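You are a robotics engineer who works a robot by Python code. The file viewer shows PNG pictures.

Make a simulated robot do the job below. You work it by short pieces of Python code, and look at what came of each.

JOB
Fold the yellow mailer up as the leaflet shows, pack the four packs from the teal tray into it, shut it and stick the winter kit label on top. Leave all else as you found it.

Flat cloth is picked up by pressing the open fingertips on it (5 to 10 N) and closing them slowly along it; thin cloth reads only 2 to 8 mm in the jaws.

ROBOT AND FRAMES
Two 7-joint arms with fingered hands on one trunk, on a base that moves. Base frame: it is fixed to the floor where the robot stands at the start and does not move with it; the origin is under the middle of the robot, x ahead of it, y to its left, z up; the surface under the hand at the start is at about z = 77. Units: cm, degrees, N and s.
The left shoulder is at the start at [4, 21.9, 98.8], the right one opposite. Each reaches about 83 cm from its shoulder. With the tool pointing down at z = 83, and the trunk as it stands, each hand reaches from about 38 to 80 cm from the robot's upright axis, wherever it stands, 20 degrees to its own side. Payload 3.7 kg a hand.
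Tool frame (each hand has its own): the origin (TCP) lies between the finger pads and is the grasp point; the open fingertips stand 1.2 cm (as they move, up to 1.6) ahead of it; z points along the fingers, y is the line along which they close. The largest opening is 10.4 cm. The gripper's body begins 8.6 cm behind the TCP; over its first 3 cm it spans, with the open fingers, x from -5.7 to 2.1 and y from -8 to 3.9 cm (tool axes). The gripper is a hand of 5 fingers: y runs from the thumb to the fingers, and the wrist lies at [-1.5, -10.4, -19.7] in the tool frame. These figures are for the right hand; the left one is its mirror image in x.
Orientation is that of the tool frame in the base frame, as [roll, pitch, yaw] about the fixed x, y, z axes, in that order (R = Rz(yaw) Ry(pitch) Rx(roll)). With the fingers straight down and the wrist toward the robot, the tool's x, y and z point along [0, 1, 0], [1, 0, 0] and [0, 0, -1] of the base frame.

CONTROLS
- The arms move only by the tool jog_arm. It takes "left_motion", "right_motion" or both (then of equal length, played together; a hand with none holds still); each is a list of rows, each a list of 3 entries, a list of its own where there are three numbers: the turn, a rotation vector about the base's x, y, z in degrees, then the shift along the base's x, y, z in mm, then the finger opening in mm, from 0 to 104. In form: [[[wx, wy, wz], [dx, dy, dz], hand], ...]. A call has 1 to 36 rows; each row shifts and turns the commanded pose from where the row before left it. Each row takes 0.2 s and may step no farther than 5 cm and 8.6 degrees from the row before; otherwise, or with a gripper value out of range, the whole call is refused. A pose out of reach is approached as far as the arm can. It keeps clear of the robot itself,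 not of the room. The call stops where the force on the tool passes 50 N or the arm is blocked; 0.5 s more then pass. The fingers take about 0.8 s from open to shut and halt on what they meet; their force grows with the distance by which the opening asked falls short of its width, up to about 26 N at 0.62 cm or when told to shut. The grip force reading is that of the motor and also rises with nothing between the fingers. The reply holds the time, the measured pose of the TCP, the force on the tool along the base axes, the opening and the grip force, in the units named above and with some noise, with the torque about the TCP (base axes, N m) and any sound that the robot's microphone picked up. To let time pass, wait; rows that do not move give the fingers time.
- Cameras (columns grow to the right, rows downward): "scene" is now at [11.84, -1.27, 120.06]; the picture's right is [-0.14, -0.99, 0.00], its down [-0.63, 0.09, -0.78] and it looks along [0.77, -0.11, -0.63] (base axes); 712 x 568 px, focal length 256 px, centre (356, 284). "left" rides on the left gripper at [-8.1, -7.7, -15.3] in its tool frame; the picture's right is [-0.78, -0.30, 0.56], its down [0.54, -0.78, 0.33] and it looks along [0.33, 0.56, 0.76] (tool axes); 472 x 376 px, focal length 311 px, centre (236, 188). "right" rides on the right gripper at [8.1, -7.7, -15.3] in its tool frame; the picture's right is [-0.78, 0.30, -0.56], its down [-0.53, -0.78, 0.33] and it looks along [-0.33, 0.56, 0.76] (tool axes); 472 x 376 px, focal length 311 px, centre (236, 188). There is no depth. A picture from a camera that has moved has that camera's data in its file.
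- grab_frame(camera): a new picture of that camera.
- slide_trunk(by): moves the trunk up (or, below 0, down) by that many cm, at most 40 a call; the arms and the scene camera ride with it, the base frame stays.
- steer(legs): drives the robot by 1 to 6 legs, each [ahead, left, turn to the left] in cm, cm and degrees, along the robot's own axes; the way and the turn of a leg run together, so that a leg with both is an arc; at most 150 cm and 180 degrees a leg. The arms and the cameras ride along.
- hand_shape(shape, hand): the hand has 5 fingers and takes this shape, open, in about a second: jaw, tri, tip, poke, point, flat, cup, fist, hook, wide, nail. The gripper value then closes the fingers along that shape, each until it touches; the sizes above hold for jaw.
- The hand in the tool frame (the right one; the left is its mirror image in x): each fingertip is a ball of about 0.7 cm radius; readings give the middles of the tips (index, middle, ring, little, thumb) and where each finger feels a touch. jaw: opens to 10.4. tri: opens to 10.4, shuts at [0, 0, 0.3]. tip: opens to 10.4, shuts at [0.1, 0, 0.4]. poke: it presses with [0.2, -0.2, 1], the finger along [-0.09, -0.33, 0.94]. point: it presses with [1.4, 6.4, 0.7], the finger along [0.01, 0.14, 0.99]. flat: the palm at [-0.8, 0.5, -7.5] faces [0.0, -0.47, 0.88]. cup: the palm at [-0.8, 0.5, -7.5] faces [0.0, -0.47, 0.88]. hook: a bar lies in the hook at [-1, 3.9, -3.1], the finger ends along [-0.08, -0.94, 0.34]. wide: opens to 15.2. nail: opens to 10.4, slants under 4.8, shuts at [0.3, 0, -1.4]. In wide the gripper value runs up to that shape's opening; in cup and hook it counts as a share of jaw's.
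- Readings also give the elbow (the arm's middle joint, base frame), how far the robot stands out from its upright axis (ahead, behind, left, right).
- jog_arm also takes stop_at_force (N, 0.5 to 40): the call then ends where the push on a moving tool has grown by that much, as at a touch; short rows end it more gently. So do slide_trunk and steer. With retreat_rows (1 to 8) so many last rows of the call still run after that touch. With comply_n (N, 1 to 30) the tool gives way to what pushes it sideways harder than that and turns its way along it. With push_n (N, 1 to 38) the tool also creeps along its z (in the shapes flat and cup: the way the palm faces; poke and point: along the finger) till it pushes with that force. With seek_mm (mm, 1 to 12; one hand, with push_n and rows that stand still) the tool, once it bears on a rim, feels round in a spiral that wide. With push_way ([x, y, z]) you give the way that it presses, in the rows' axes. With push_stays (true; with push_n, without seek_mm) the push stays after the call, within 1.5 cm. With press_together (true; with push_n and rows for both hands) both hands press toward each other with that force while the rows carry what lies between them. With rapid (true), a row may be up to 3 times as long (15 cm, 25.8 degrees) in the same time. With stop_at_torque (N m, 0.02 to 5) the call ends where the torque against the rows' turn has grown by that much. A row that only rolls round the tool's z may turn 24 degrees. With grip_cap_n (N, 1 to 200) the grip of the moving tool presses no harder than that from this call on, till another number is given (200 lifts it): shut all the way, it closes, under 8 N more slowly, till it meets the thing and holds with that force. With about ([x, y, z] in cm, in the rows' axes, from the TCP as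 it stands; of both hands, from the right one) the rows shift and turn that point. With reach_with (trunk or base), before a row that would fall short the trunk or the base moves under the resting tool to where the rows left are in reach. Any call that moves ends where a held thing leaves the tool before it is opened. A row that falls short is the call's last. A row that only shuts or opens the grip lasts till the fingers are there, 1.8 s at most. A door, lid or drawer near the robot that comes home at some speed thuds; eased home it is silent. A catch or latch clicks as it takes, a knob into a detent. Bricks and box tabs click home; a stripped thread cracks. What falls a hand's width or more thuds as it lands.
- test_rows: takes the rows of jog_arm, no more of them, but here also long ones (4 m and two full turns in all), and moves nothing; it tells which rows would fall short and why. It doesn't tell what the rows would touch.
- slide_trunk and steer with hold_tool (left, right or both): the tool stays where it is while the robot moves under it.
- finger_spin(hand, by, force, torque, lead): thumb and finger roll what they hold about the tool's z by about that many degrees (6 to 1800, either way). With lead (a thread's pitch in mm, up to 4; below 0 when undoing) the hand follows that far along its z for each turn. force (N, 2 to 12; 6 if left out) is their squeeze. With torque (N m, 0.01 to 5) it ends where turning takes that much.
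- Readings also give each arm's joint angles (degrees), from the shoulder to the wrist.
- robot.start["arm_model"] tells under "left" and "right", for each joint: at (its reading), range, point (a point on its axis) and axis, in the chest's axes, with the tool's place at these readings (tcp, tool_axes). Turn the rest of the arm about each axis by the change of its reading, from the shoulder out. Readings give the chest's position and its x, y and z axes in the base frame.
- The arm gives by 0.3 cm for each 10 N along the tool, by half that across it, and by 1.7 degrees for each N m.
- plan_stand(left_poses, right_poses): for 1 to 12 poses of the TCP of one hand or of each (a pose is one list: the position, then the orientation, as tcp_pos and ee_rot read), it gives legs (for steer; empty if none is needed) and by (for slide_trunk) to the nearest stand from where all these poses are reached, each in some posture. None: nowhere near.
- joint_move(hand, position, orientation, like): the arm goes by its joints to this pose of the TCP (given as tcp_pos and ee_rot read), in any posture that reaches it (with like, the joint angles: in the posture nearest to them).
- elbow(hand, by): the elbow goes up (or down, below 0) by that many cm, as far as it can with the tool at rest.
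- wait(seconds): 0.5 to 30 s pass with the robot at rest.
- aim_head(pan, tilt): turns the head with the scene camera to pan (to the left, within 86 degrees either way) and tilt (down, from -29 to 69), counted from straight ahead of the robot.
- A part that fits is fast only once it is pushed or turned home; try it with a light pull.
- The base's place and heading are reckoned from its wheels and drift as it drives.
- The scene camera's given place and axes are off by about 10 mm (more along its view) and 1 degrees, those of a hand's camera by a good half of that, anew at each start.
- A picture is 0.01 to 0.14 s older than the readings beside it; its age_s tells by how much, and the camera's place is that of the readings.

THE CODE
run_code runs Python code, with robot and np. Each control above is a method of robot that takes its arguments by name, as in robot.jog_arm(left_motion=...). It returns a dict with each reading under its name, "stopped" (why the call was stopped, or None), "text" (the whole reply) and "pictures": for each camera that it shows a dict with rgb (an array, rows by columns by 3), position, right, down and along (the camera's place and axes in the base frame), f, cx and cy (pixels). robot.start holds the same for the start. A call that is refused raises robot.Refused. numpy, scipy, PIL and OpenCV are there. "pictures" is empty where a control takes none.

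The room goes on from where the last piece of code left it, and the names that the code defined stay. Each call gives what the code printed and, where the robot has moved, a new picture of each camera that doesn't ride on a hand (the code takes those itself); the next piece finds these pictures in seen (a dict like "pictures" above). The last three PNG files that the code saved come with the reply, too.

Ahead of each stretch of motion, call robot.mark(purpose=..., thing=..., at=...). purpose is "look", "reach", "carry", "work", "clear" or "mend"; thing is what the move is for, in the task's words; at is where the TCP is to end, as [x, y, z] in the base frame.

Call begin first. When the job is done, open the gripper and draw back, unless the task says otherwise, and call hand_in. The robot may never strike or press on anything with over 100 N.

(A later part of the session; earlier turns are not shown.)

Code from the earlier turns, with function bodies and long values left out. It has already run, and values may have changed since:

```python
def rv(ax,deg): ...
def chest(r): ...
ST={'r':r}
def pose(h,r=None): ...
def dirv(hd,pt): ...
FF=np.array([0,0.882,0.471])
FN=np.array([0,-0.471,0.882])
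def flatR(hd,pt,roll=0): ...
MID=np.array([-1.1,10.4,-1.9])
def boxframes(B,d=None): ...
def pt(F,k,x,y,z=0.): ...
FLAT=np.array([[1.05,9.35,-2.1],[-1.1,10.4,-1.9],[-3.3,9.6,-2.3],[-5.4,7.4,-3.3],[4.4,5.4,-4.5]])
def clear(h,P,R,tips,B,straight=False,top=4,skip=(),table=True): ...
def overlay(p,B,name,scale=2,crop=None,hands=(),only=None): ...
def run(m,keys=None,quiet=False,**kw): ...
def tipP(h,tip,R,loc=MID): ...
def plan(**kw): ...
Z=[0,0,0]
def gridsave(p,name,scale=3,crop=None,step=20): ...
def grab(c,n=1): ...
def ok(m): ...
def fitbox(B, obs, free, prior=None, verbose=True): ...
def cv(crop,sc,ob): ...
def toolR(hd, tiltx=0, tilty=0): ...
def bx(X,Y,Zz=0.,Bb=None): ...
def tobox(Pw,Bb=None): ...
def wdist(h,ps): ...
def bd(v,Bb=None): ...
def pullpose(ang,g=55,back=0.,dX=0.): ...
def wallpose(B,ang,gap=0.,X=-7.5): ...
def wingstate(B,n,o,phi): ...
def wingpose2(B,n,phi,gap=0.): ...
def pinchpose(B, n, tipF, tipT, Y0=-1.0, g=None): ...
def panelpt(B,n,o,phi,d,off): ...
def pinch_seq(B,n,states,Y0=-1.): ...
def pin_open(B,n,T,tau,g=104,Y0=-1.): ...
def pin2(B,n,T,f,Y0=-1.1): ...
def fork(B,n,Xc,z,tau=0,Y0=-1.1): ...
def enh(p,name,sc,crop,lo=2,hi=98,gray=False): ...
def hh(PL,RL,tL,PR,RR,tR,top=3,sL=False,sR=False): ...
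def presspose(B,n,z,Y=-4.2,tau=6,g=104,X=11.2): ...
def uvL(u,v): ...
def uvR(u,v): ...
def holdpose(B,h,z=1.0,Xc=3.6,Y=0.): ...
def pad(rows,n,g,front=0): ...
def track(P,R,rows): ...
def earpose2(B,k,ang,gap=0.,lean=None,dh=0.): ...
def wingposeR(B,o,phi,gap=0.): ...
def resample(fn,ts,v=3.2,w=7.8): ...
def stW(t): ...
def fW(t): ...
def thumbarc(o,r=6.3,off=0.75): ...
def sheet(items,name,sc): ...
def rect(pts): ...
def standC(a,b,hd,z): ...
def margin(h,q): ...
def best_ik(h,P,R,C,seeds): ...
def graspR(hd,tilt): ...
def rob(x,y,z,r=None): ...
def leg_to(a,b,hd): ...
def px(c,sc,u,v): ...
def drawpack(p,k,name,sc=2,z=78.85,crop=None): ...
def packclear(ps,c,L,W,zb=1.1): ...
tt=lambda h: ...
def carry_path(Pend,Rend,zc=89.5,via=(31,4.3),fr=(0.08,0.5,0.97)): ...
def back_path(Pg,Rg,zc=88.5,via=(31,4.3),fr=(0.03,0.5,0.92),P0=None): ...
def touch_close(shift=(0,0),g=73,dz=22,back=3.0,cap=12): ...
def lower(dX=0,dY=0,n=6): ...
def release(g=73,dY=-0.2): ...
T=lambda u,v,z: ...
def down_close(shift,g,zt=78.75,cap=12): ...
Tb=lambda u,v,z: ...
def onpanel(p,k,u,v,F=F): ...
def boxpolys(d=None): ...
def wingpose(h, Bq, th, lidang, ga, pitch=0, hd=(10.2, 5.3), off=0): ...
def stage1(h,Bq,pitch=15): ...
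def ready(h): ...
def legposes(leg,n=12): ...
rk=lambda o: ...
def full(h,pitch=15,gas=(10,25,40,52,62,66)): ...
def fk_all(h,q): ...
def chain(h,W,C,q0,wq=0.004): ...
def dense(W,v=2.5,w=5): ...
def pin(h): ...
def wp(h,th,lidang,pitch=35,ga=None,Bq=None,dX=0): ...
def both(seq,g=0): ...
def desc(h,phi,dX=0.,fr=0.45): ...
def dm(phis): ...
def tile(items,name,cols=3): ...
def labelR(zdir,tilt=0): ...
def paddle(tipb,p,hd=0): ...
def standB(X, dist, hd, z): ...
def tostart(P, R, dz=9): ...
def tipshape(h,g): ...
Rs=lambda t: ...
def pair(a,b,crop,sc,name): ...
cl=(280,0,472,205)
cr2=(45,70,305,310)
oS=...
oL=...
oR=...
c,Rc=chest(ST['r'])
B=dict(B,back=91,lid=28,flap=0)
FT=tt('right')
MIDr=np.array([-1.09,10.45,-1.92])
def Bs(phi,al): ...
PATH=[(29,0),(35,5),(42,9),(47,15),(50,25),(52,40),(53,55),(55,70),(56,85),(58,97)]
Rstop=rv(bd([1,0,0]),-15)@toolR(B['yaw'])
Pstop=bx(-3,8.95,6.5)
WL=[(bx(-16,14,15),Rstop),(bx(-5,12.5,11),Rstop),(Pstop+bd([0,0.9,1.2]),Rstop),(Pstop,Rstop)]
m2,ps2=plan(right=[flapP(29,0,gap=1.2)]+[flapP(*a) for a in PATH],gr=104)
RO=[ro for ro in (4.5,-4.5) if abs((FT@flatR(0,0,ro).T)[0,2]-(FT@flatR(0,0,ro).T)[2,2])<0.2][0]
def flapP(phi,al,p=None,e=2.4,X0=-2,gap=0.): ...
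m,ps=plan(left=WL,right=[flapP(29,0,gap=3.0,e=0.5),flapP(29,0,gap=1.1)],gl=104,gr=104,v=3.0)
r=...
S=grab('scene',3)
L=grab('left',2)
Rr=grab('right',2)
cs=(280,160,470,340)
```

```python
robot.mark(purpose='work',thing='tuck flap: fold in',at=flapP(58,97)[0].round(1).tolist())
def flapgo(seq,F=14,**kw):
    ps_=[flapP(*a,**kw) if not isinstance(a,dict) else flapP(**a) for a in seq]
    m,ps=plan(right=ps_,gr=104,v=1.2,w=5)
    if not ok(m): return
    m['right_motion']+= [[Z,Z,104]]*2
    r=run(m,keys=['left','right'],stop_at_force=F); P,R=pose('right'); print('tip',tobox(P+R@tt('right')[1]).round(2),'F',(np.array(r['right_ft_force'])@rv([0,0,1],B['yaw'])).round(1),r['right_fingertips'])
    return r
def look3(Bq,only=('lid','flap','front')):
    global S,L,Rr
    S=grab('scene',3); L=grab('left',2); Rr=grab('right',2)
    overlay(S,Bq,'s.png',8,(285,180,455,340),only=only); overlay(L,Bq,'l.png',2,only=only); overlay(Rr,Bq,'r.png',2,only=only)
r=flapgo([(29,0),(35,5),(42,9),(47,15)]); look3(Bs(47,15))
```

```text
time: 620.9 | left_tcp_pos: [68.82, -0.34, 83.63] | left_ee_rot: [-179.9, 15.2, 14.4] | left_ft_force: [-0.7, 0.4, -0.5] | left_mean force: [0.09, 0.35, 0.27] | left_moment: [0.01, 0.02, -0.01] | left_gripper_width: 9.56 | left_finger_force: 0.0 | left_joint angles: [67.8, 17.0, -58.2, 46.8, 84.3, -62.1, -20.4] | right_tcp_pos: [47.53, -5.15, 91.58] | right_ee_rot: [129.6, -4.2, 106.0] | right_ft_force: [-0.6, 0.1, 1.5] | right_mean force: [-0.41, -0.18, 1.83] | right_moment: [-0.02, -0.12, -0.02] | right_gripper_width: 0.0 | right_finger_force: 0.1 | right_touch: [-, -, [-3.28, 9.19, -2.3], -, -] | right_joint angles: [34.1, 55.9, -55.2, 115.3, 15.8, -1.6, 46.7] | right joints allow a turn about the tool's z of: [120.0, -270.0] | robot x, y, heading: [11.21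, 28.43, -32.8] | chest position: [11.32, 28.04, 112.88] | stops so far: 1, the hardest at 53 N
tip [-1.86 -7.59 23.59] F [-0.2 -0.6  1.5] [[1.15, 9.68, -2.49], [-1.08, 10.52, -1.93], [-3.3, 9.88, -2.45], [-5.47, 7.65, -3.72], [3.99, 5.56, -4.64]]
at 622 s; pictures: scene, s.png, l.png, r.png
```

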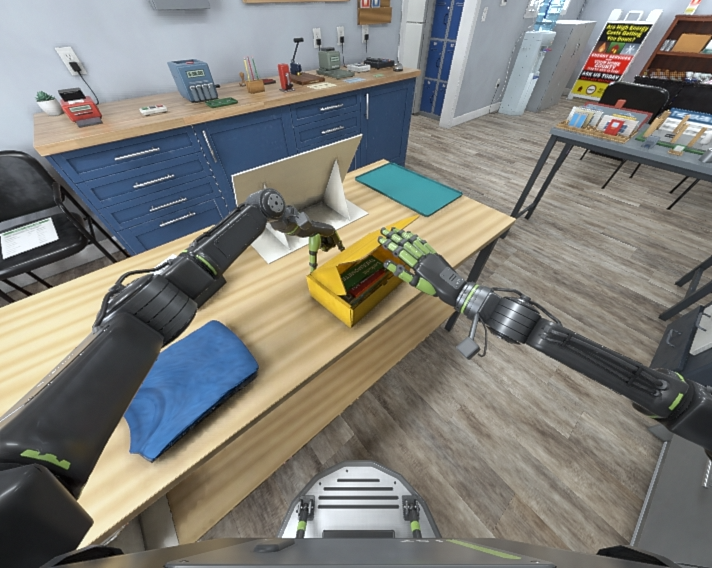

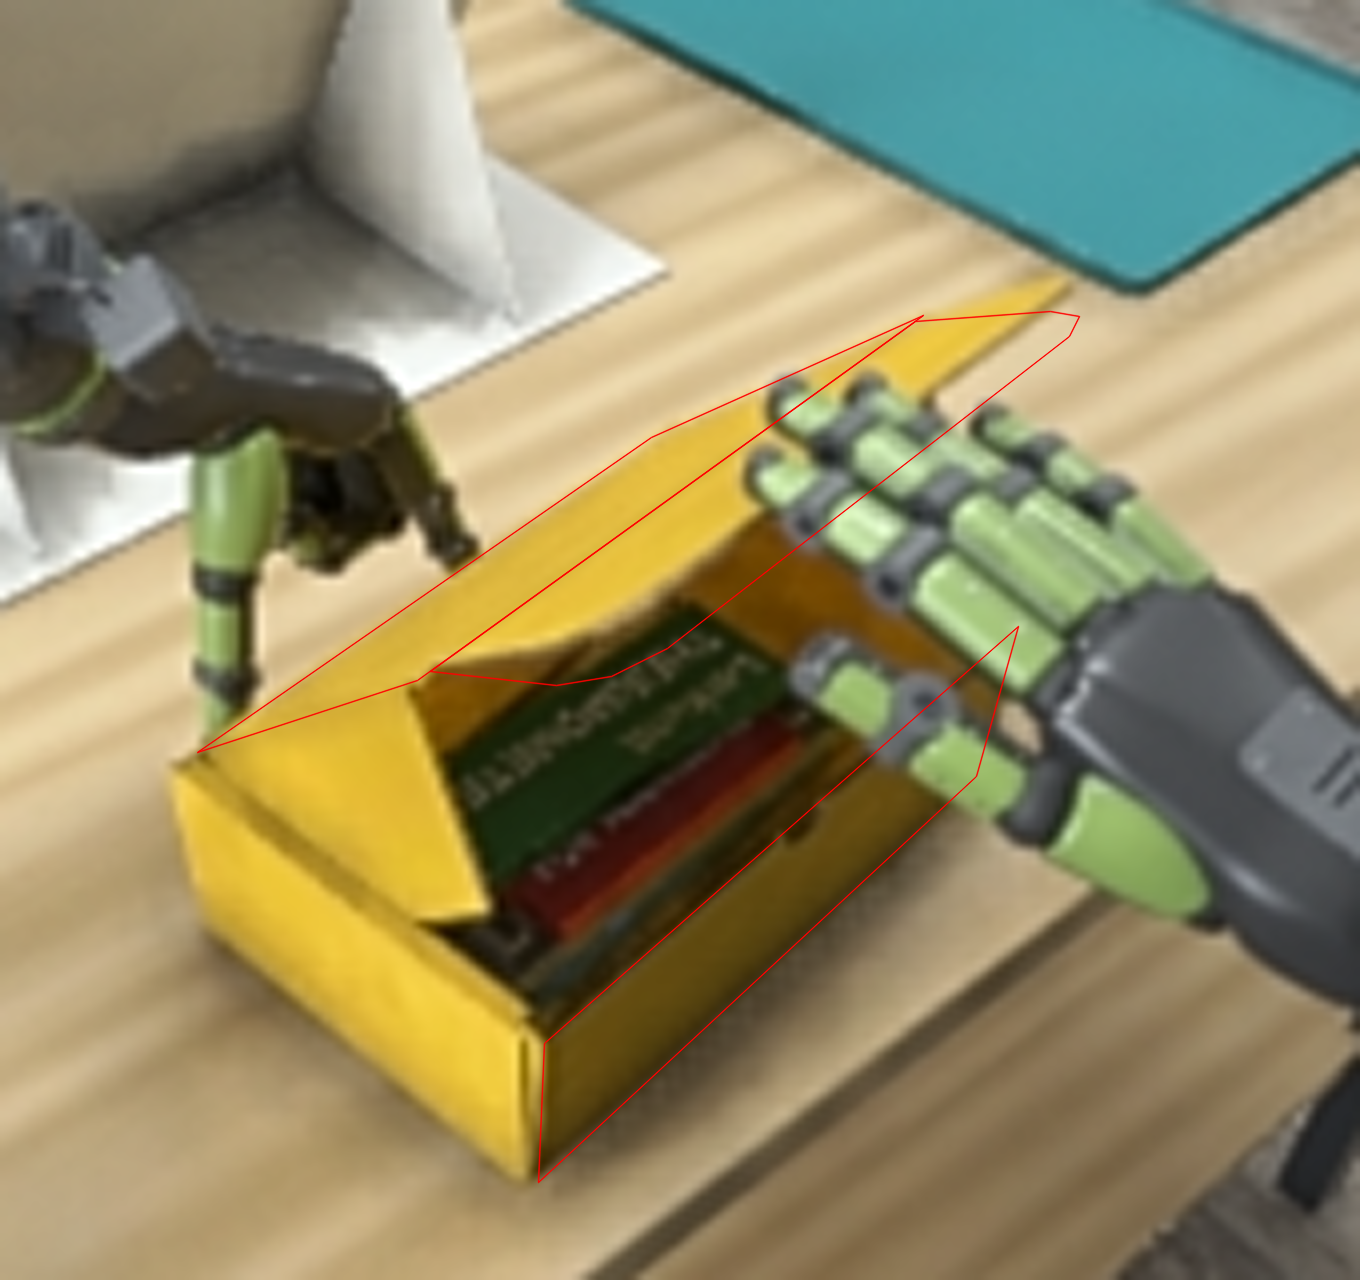

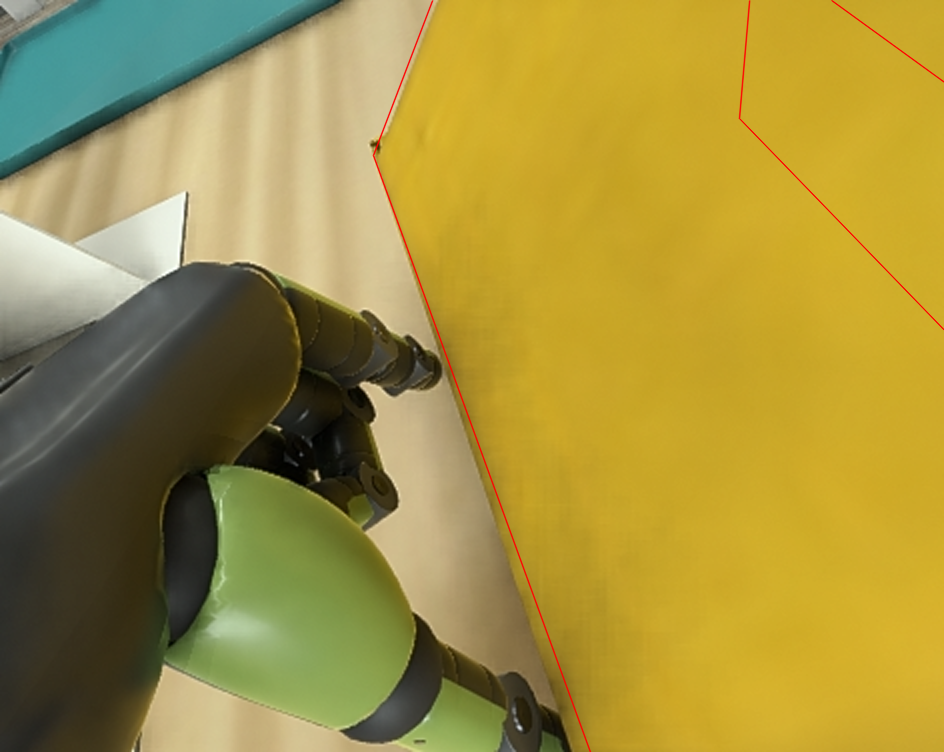

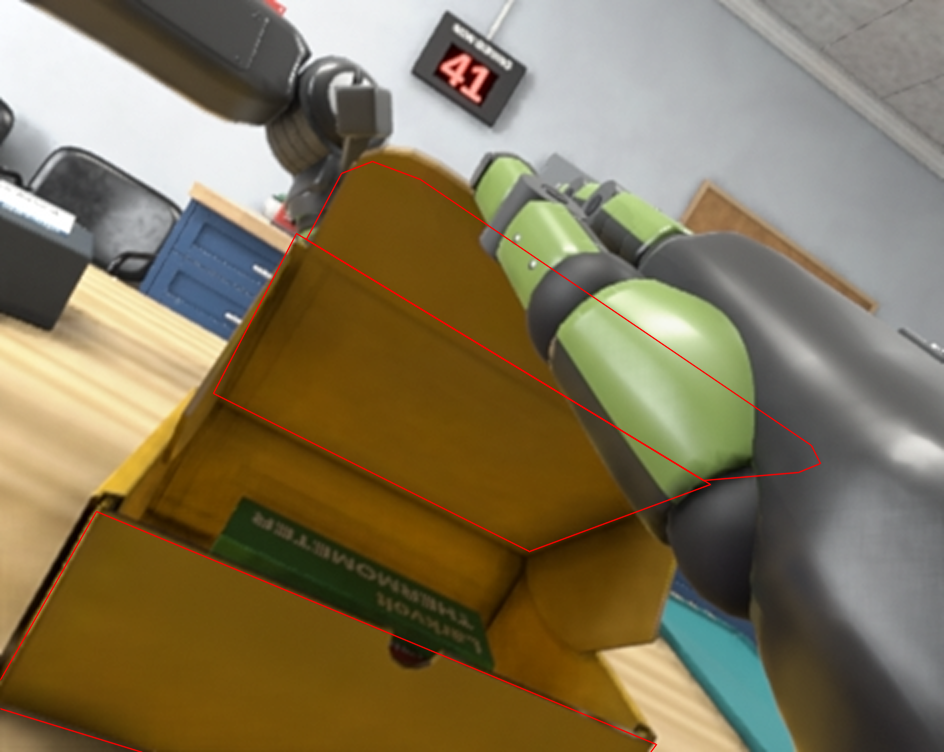

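```python
HY,HZ=tobox(pt(boxframes(B),'lid',0,0))[1:]
P,R=pose('right'); CP=np.array([-1.1,9.1,-2.0]); cpw=tobox(P+R@CP); print(cpw,HY,HZ,np.hypot(cpw[1]-HY,cpw[2]-HZ),np.degrees(np.arctan2(HY-cpw[1],cpw[2]-HZ)))
r0=np.hypot(cpw[1]-HY,cpw[2]-HZ); ps0=np.degrees(np.arctan2(HY-cpw[1],cpw[2]-HZ))
def polarP(dr,dpsi,p):
    rr=r0+dr; a=np.radians(ps0+dpsi); R=flatR(B['yaw']+90,p,RO)
    return tipP('right',bx(-2,HY-rr*np.sin(a),HZ+rr*np.cos(a)),R,CP)
def pgo(poses,F=18,v=0.5):
    m,ps=plan(right=poses,gr=104,v=v,w=3)
    if not ok(m): return
    m['right_motion']+= [[Z,Z,104]]*2
    r=run(m,keys=['left','right'],stop_at_force=F); P,R=pose('right'); print('tip',tobox(P+R@tt('right')[1]).round(2),'F',(np.array(r['right_ft_force'])@rv([0,0,1],B['yaw'])).round(1),r['right_fingertips'])
    return r
r=pgo([polarP(-0.6,1.8,24),polarP(-1.3,4.0,26),polarP(-2.0,7.0,28)]); look3(Bs(46,35))
```

```text
[-1.89 -8.56 22.54] 7.66038074850173 7.9987815612511355 21.78295815092172 48.10864797341883
time: 626.5 | left_tcp_pos: [68.94, -0.23, 83.52] | left_ee_rot: [-179.8, 15.0, 14.4] | left_ft_force: [3.3, 2.2, 0.2] | left_mean force: [3.37, 1.79, -0.1] | left_moment: [0.02, 0.01, -0.07] | left_gripper_width: 10.26 | left_finger_force: 0.0 | left_touch: [[-0.52, 6.13, 0.32], -, -, -, [-0.4, -5.91, 0.36]] | left_joint angles: [68.2, 17.0, -58.2, 46.5, 84.3, -62.5, -20.5] | right_tcp_pos: [48.19, -4.82, 88.09] | right_ee_rot: [122.7, -3.6, 106.0] | right_ft_force: [-6.5, -3.3, 4.6] | right_mean force: [-5.63, -2.06, 5.23] | right_moment: [0.03, -0.63, -0.28] | right_gripper_width: 9.6 | right_finger_force: 0.0 | right_touch: [[1.13, 8.15, -3.08], -, [-3.27, 8.3, -3.34], [-5.5, 8.01, -3.31], -] | right_joint angles: [21.0, 47.3, -45.1, 108.0, 3.8, 8.1, 47.5] | right joints allow a turn about the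 tool's z of: [90.0, -250.0] | robot x, y, heading: [11.21, 28.43, -32.8] | chest position: [11.12, 28.13, 112.67] | stops so far: 1, the hardest at 53 N
tip [-2.04 -8.03 20.68] F [ 1.6 -7.1  4.6] [[1.17, 9.59, -2.49], [-1.08, 10.52, -1.93], [-3.3, 9.88, -2.45], [-5.54, 7.47, -3.64], [3.99, 5.56, -4.64]]
at 627 s; pictures: scene, s.png, l.png, r.png
```

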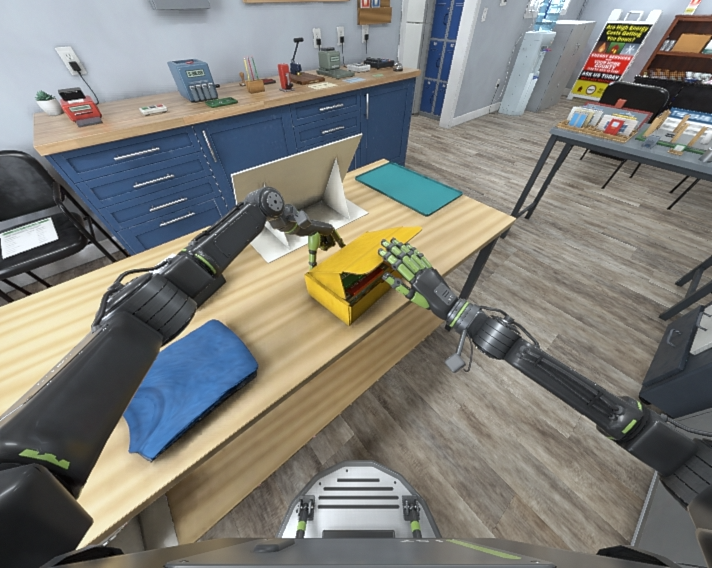

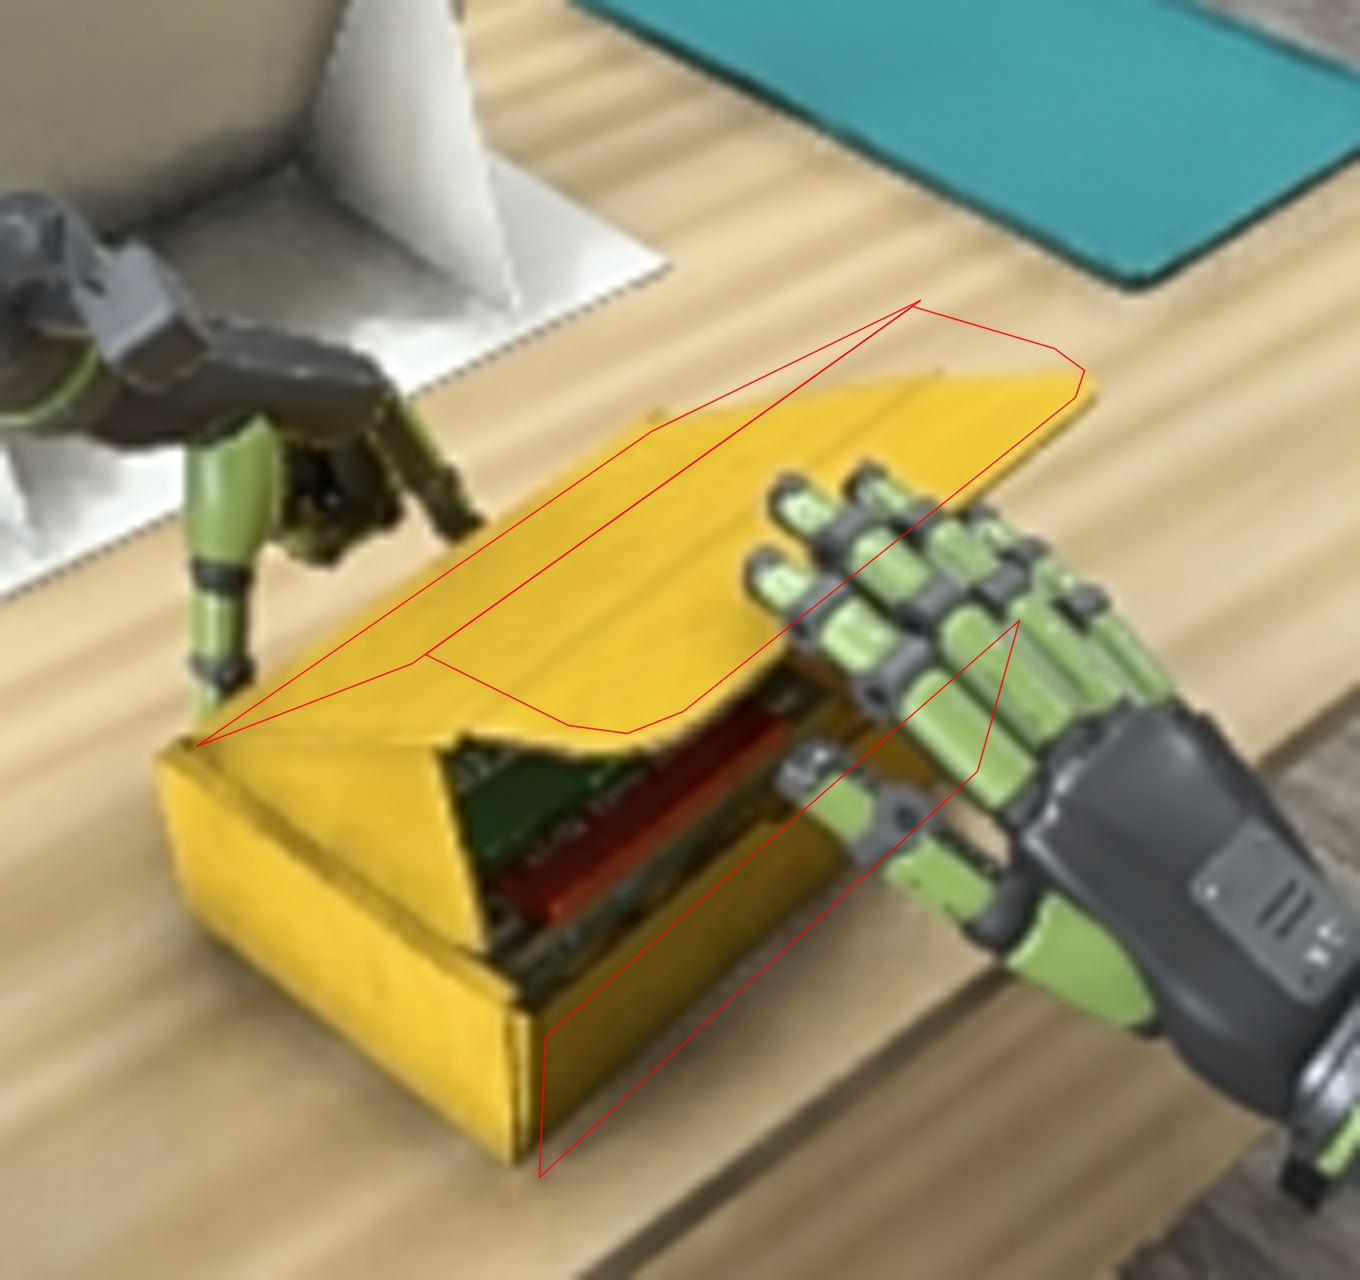

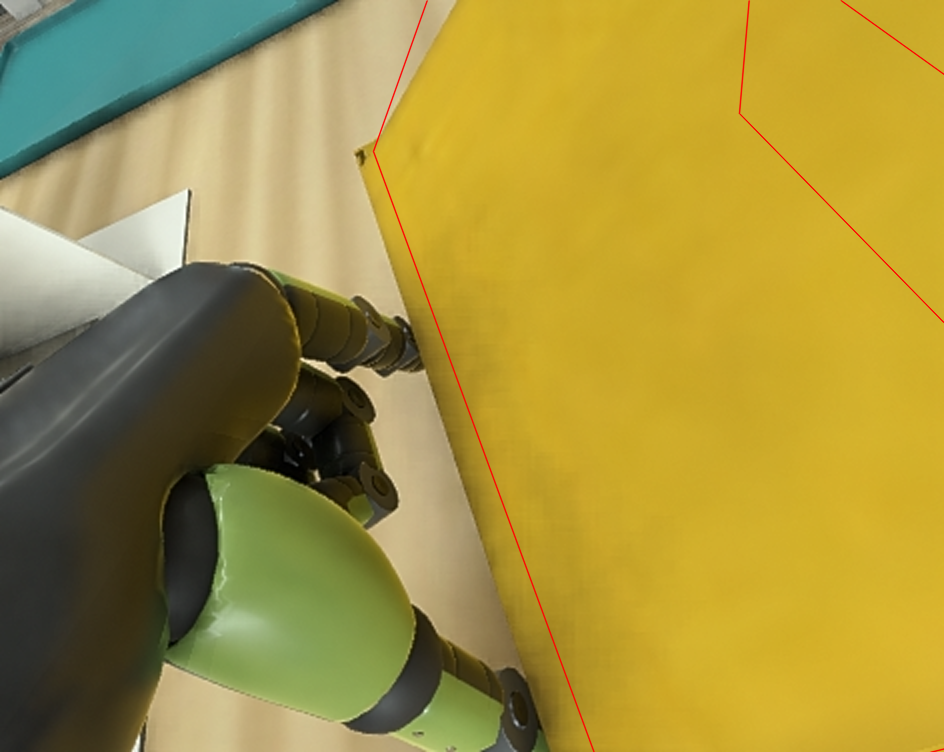

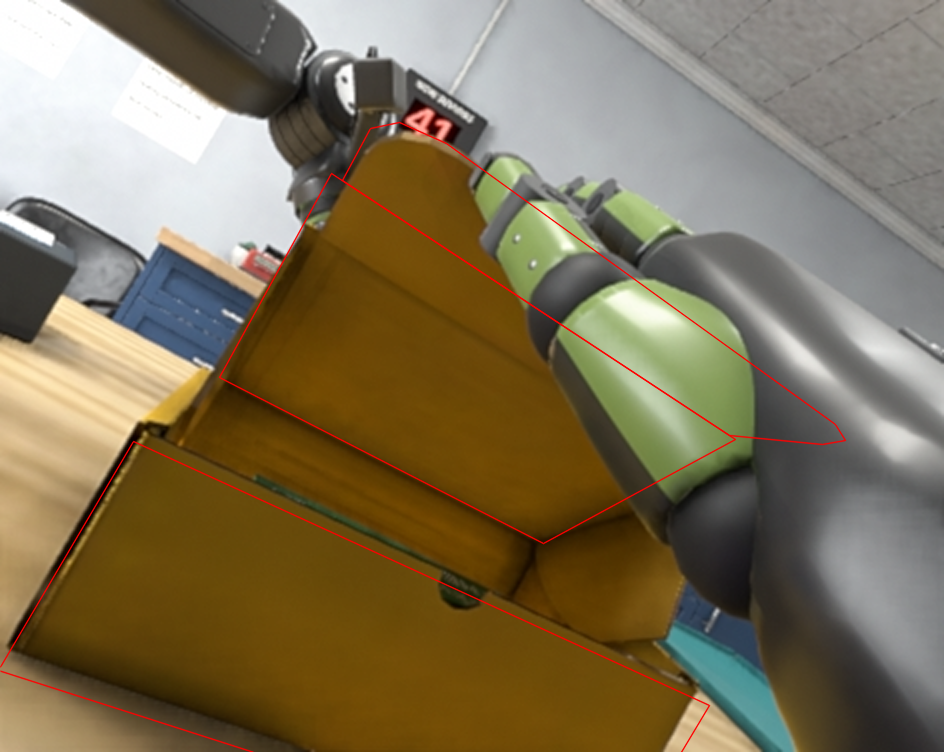

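```python
c6=(285,180)
oS=cv(c6,8,{('base',-11.95,-7.8):(513,1165),('base',-11.95,7.8):(190,915),('lid',-11.05,14.9):(462,735),('lid',11.05,14.9):(940,372),('wL',11.55,6.75):(487,950),('front',11.8,7.7):(530,1015)})
oR=cv((0,0),2,{('base',-11.95,-7.8):(12,648),('front',11.8,7.7):(137,428),('front',-11.8,7.7):(697,688),('lid',-11.05,14.9):(308,228)})
oL=cv((0,0),2,{('lid',11.05,0):(368,150)})
Bq=fitbox(dict(Bs(57,14),wL=90,wR=90),[(S,oS),(Rr,oR)],['x','y','yaw','lid','front'])
P,R=pose('right'); CP=np.array([-1.1,8.22,-3.2]); cpw=tobox(P+R@CP,Bq); print(cpw,tobox([Bq['x'],Bq['y'],B['z']]))
for al in (5,10,15,20,25): print(al,tobox(pt(boxframes(dict(Bq,flap=al)),'flap',0,7.1,-0.14),Bq).round(2))
print(tobox(pin('left'),Bq))
```

```text
{'x': 61.74, 'y': -5.2, 'yaw': -75.32, 'lid': 56.63, 'front': 87.62} res [0.7 0.4 0.2 1.  1.5 1.  0.3 0.2 0.7 1.2 0.6 0.1 0.4 1.5 2.  2.  0.3 0.7 1.2 0.4]
[ -2.2  -11.23  19.43] [0.1  0.89 0.  ]
5 [  0.   -11.17  19.36]
10 [  0.   -11.44  18.81]
15 [  0.   -11.66  18.23]
20 [  0.   -11.83  17.63]
25 [  0.   -11.95  17.03]
[-2.82  8.23  6.12]
at 627 s; pictures: none, as the robot has not moved
```

```python
B=dict(Bq,flap=12)
def setpolar(CPn):
    global CP,r0,ps0,HY,HZ
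    CP=np.array(CPn); HY,HZ=tobox(pt(boxframes(B),'lid',0,0))[1:]; P,R=pose('right'); c_=tobox(P+R@CP)
    r0=np.hypot(c_[1]-HY,c_[2]-HZ); ps0=np.degrees(np.arctan2(HY-c_[1],c_[2]-HZ)); print('polar',round(r0,2),round(ps0,1))
setpolar([-1.1,8.0,-2.85])
seq=[polarP(-0.1,0,38),polarP(-0.3,0,48),polarP(-0.9,1.2,50),polarP(-1.6,4.0,50)]
print([clear('right',P,R,FT,B,True,top=1,skip=('flap',)) for P,R in seq])
r=pgo(seq,F=20,v=0.9); look3(Bs(55,35))
```

```text
polar 21.73 59.4
[[(5.6, 'lid', 'idxtip')], [(5.7, 'lid', 'idxtip')], [(5.1, 'lid', 'idxtip')], [(4.3, 'lid', 'idxtip')]]
time: 629.7 | left_tcp_pos: [69.4, -0.05, 83.57] | left_ee_rot: [-179.9, 14.9, 15.3] | left_ft_force: [9.9, 2.9, -0.4] | left_mean force: [10.07, 2.4, -0.45] | left_moment: [-0.05, 0.06, 0.4] | left_gripper_width: 9.3 | left_finger_force: 0.0 | left_touch: [[-0.41, 5.84, 0.22], -, -, -, [-0.44, -6.1, 0.07]] | left_joint angles: [68.2, 17.1, -58.1, 46.3, 84.1, -62.0, -20.0] | right_tcp_pos: [51.61, -4.35, 86.31] | right_ee_rot: [100.7, -2.7, 107.9] | right_ft_force: [-13.1, -3.7, 7.5] | right_mean force: [-12.67, -3.9, 7.6] | right_moment: [0.04, -0.98, -0.35] | right_gripper_width: 0.0 | right_finger_force: 0.1 | right_touch: [[1.12, 8.12, -3.09], -, [-3.29, 8.12, -3.27], [-5.7, 8.03, -3.38], -] | right_joint angles: [16.3, 27.8, -37.5, 83.7, 2.7, 39.8, 35.7] | right joints allow a turn about the tool's z of: [70.0, -220.0] | robot x, y, heading: [11.21, 28.43, -32.8] | chest position: [11.15, 28.16, 112.67] | stops so far: 1, the hardest at 53 N
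tip [-1.88 -9.34 19.75] F [  0.3 -13.6   7.5] [[1.27, 9.71, -2.48], [-1.02, 10.56, -1.83], [-3.29, 9.75, -2.42], [-5.53, 7.39, -3.38], [3.99, 5.56, -4.64]]
at 631 s; pictures: scene, s.png, l.png, r.png
```

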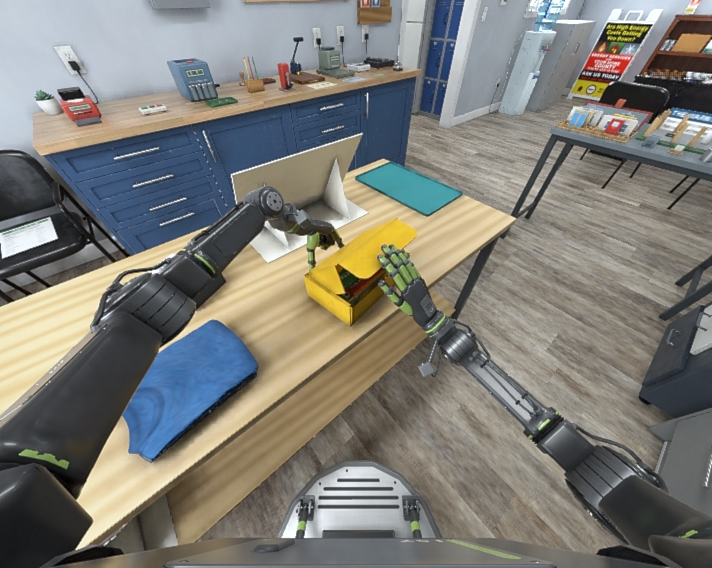

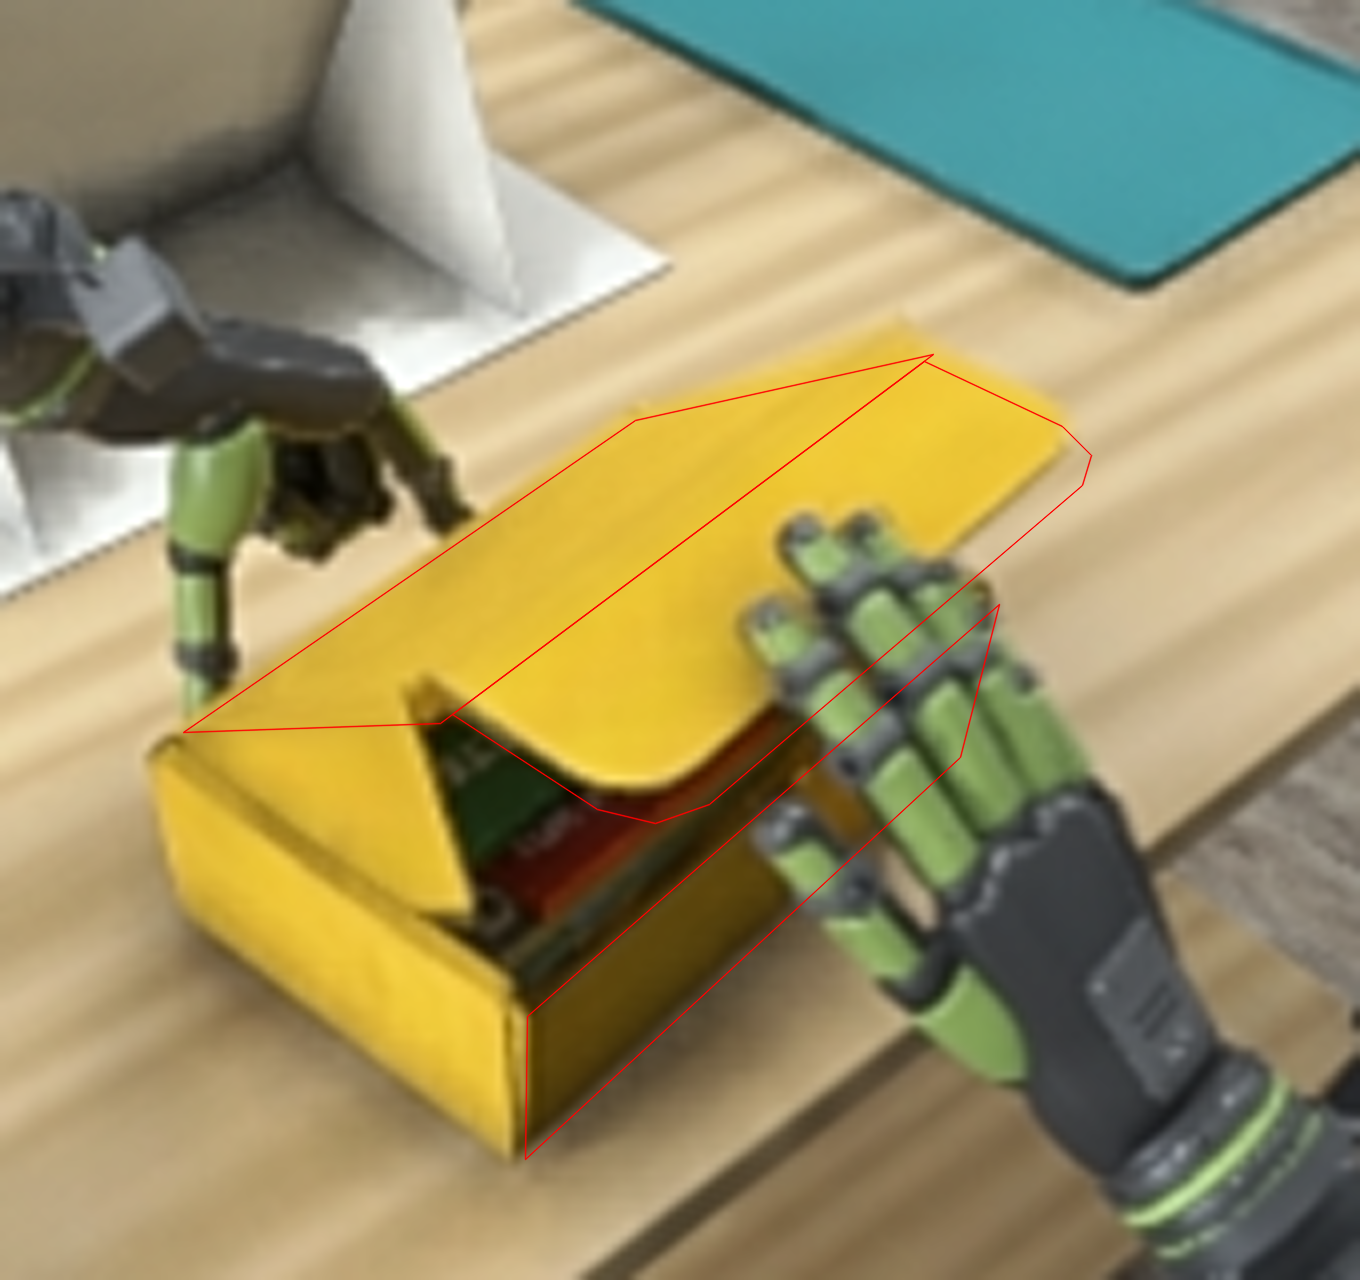

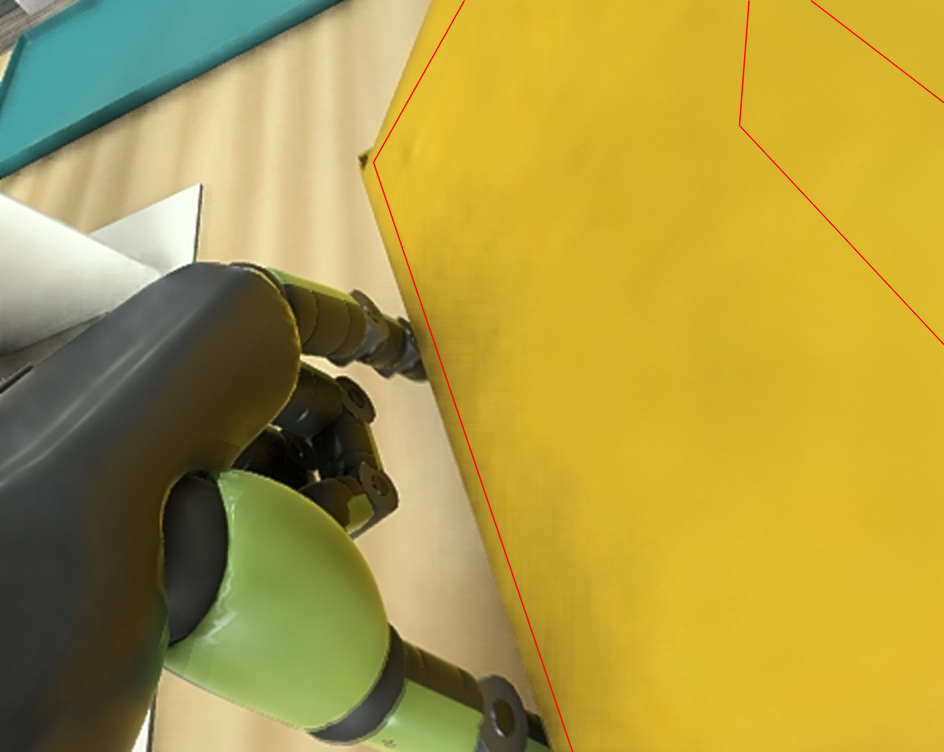

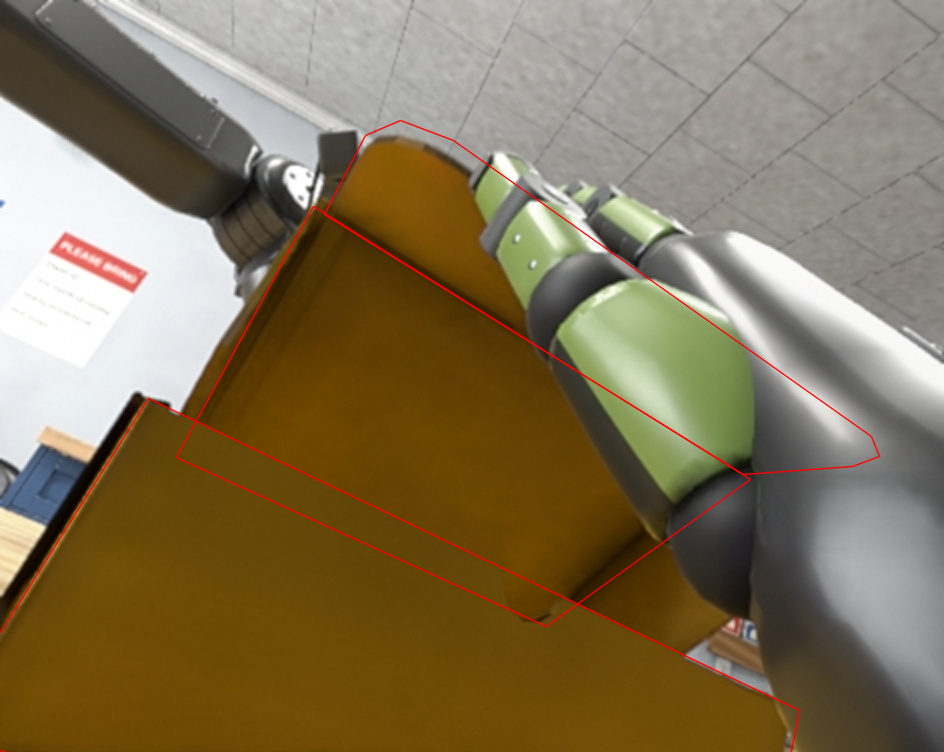

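```python
setpolar([-1.1,8.0,-2.85])
seq=[polarP(-0.4,3.5,50),polarP(-0.95,7.5,50),polarP(-1.9,11.5,50),polarP(-2.9,14.5,50)]
print([clear('right',P,R,FT,B,True,top=1,skip=('flap','lid')) for P,R in seq])
r=pgo(seq,F=16,v=0.9); look3(Bs(53,80))
```

```text
polar 20.74 63.0
[[(4.0, 'table', 'cuff')], [(2.9, 'table', 'cuff')], [(1.6, 'table', 'cuff')], [(0.3, 'table', 'cuff')]]
time: 636.0 | left_tcp_pos: [69.01, -0.4, 83.68] | left_ee_rot: [180.0, 15.0, 15.0] | left_ft_force: [5.1, -0.4, 1.2] | left_mean force: [4.59, -0.83, 0.96] | left_moment: [-0.06, 0.0, 0.24] | left_gripper_width: 8.9 | left_finger_force: 0.1 | left_touch: [[-0.57, 4.81, 0.55], -, -, -, -] | left_joint angles: [68.2, 17.1, -58.2, 47.0, 84.1, -62.0, -19.7] | right_tcp_pos: [52.79, -3.7, 80.12] | right_ee_rot: [103.4, -3.2, 108.6] | right_ft_force: [-3.5, -0.5, 1.0] | right_mean force: [-3.86, -0.08, 2.39] | right_moment: [-0.01, -0.39, -0.14] | right_gripper_width: 0.0 | right_finger_force: 0.0 | right_touch: [-, [-1.07, 10.38, -1.4], [-3.33, 9.46, -1.88], -, -] | right_joint angles: [18.4, 23.2, -40.6, 70.7, 0.9, 46.6, 34.8] | right joints allow a turn about the tool's z of: [80.0, -210.0] | robot x, y, heading: [11.21, 28.43, -32.8] | chest position: [11.27, 28.12, 112.54] | stops so far: 1, the hardest at 53 N
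tip [-2.01 -7.66 13.71] F [-0.4 -3.5  1. ] [[1.27, 9.71, -2.48], [-1.14, 10.71, -2.04], [-3.32, 9.69, -2.32], [-5.5, 7.47, -3.6], [3.99, 5.56, -4.64]]
at 637 s; pictures: scene, s.png, l.png, r.png
```

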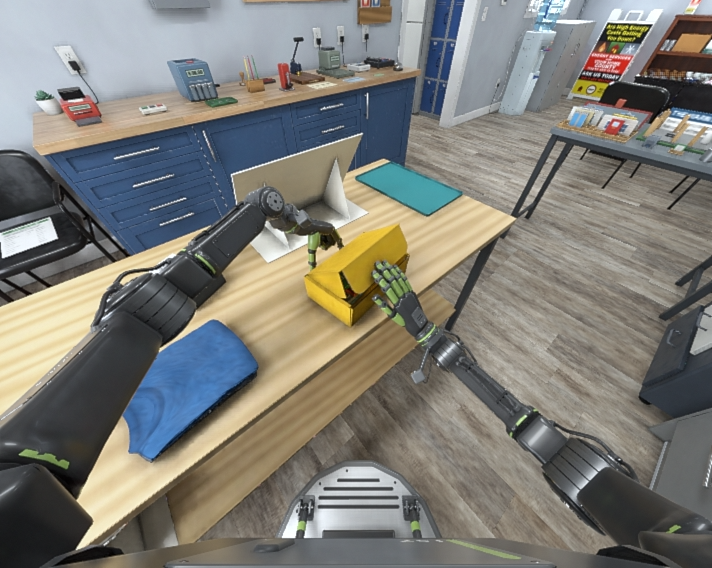

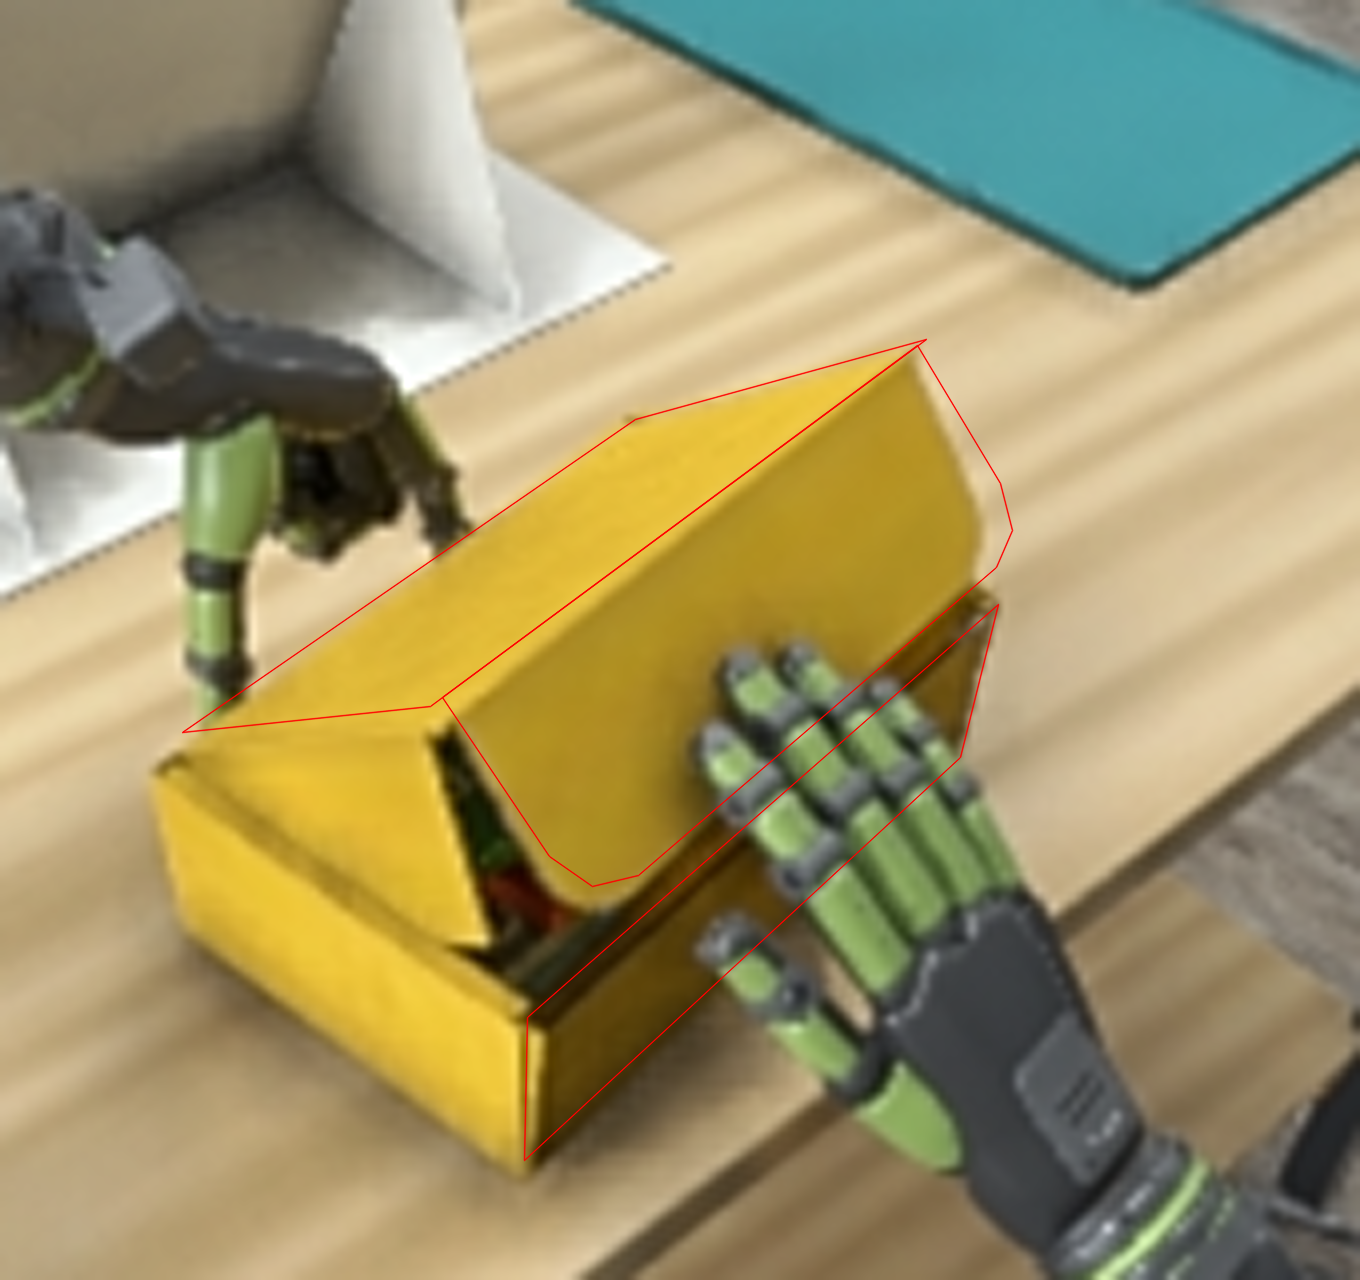

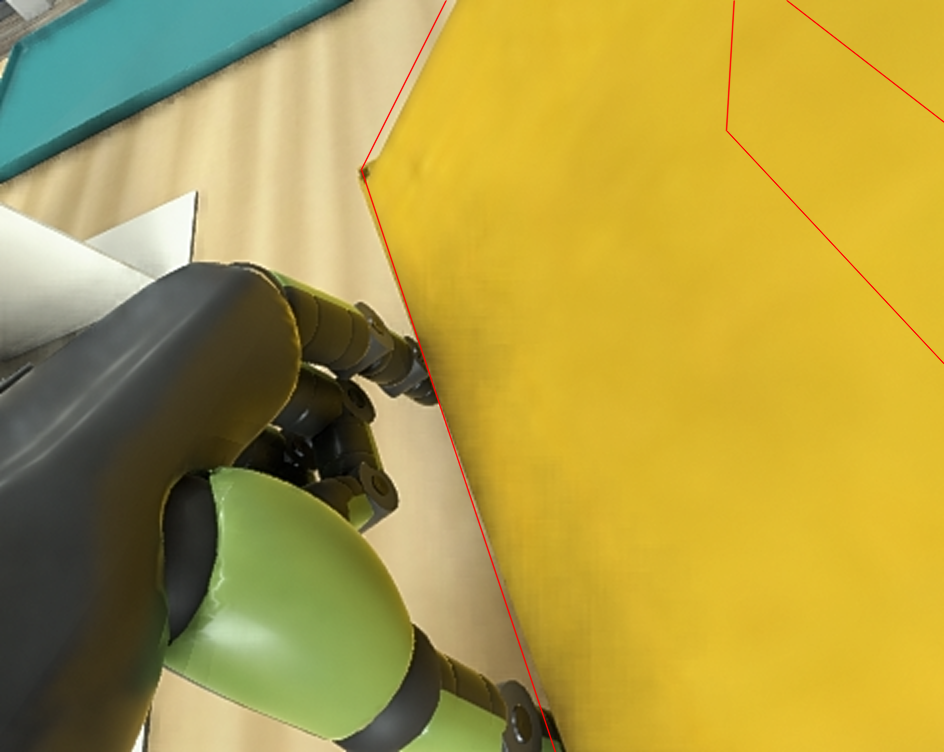

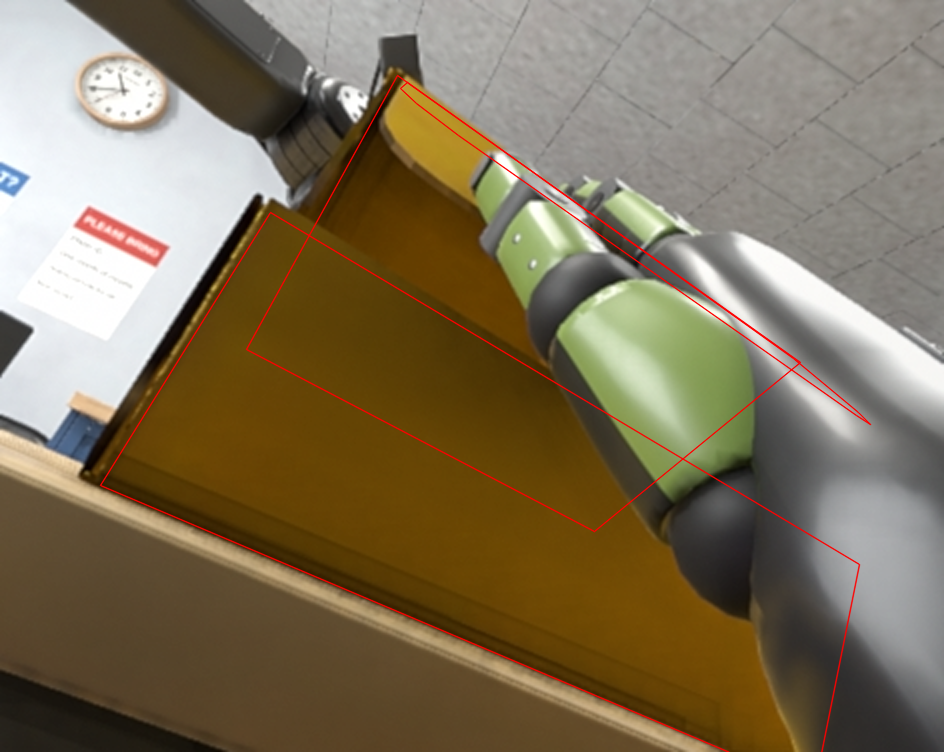

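```python
S=grab('scene',6); Rr=grab('right',4)
c7=(295,215); gridsave(S,'s.png',11,(295,215,420,335)); c8=(30,20); gridsave(Rr,'r.png',5,(30,20,290,260))
```

```text
at 641 s; pictures: s.png, r.png
```

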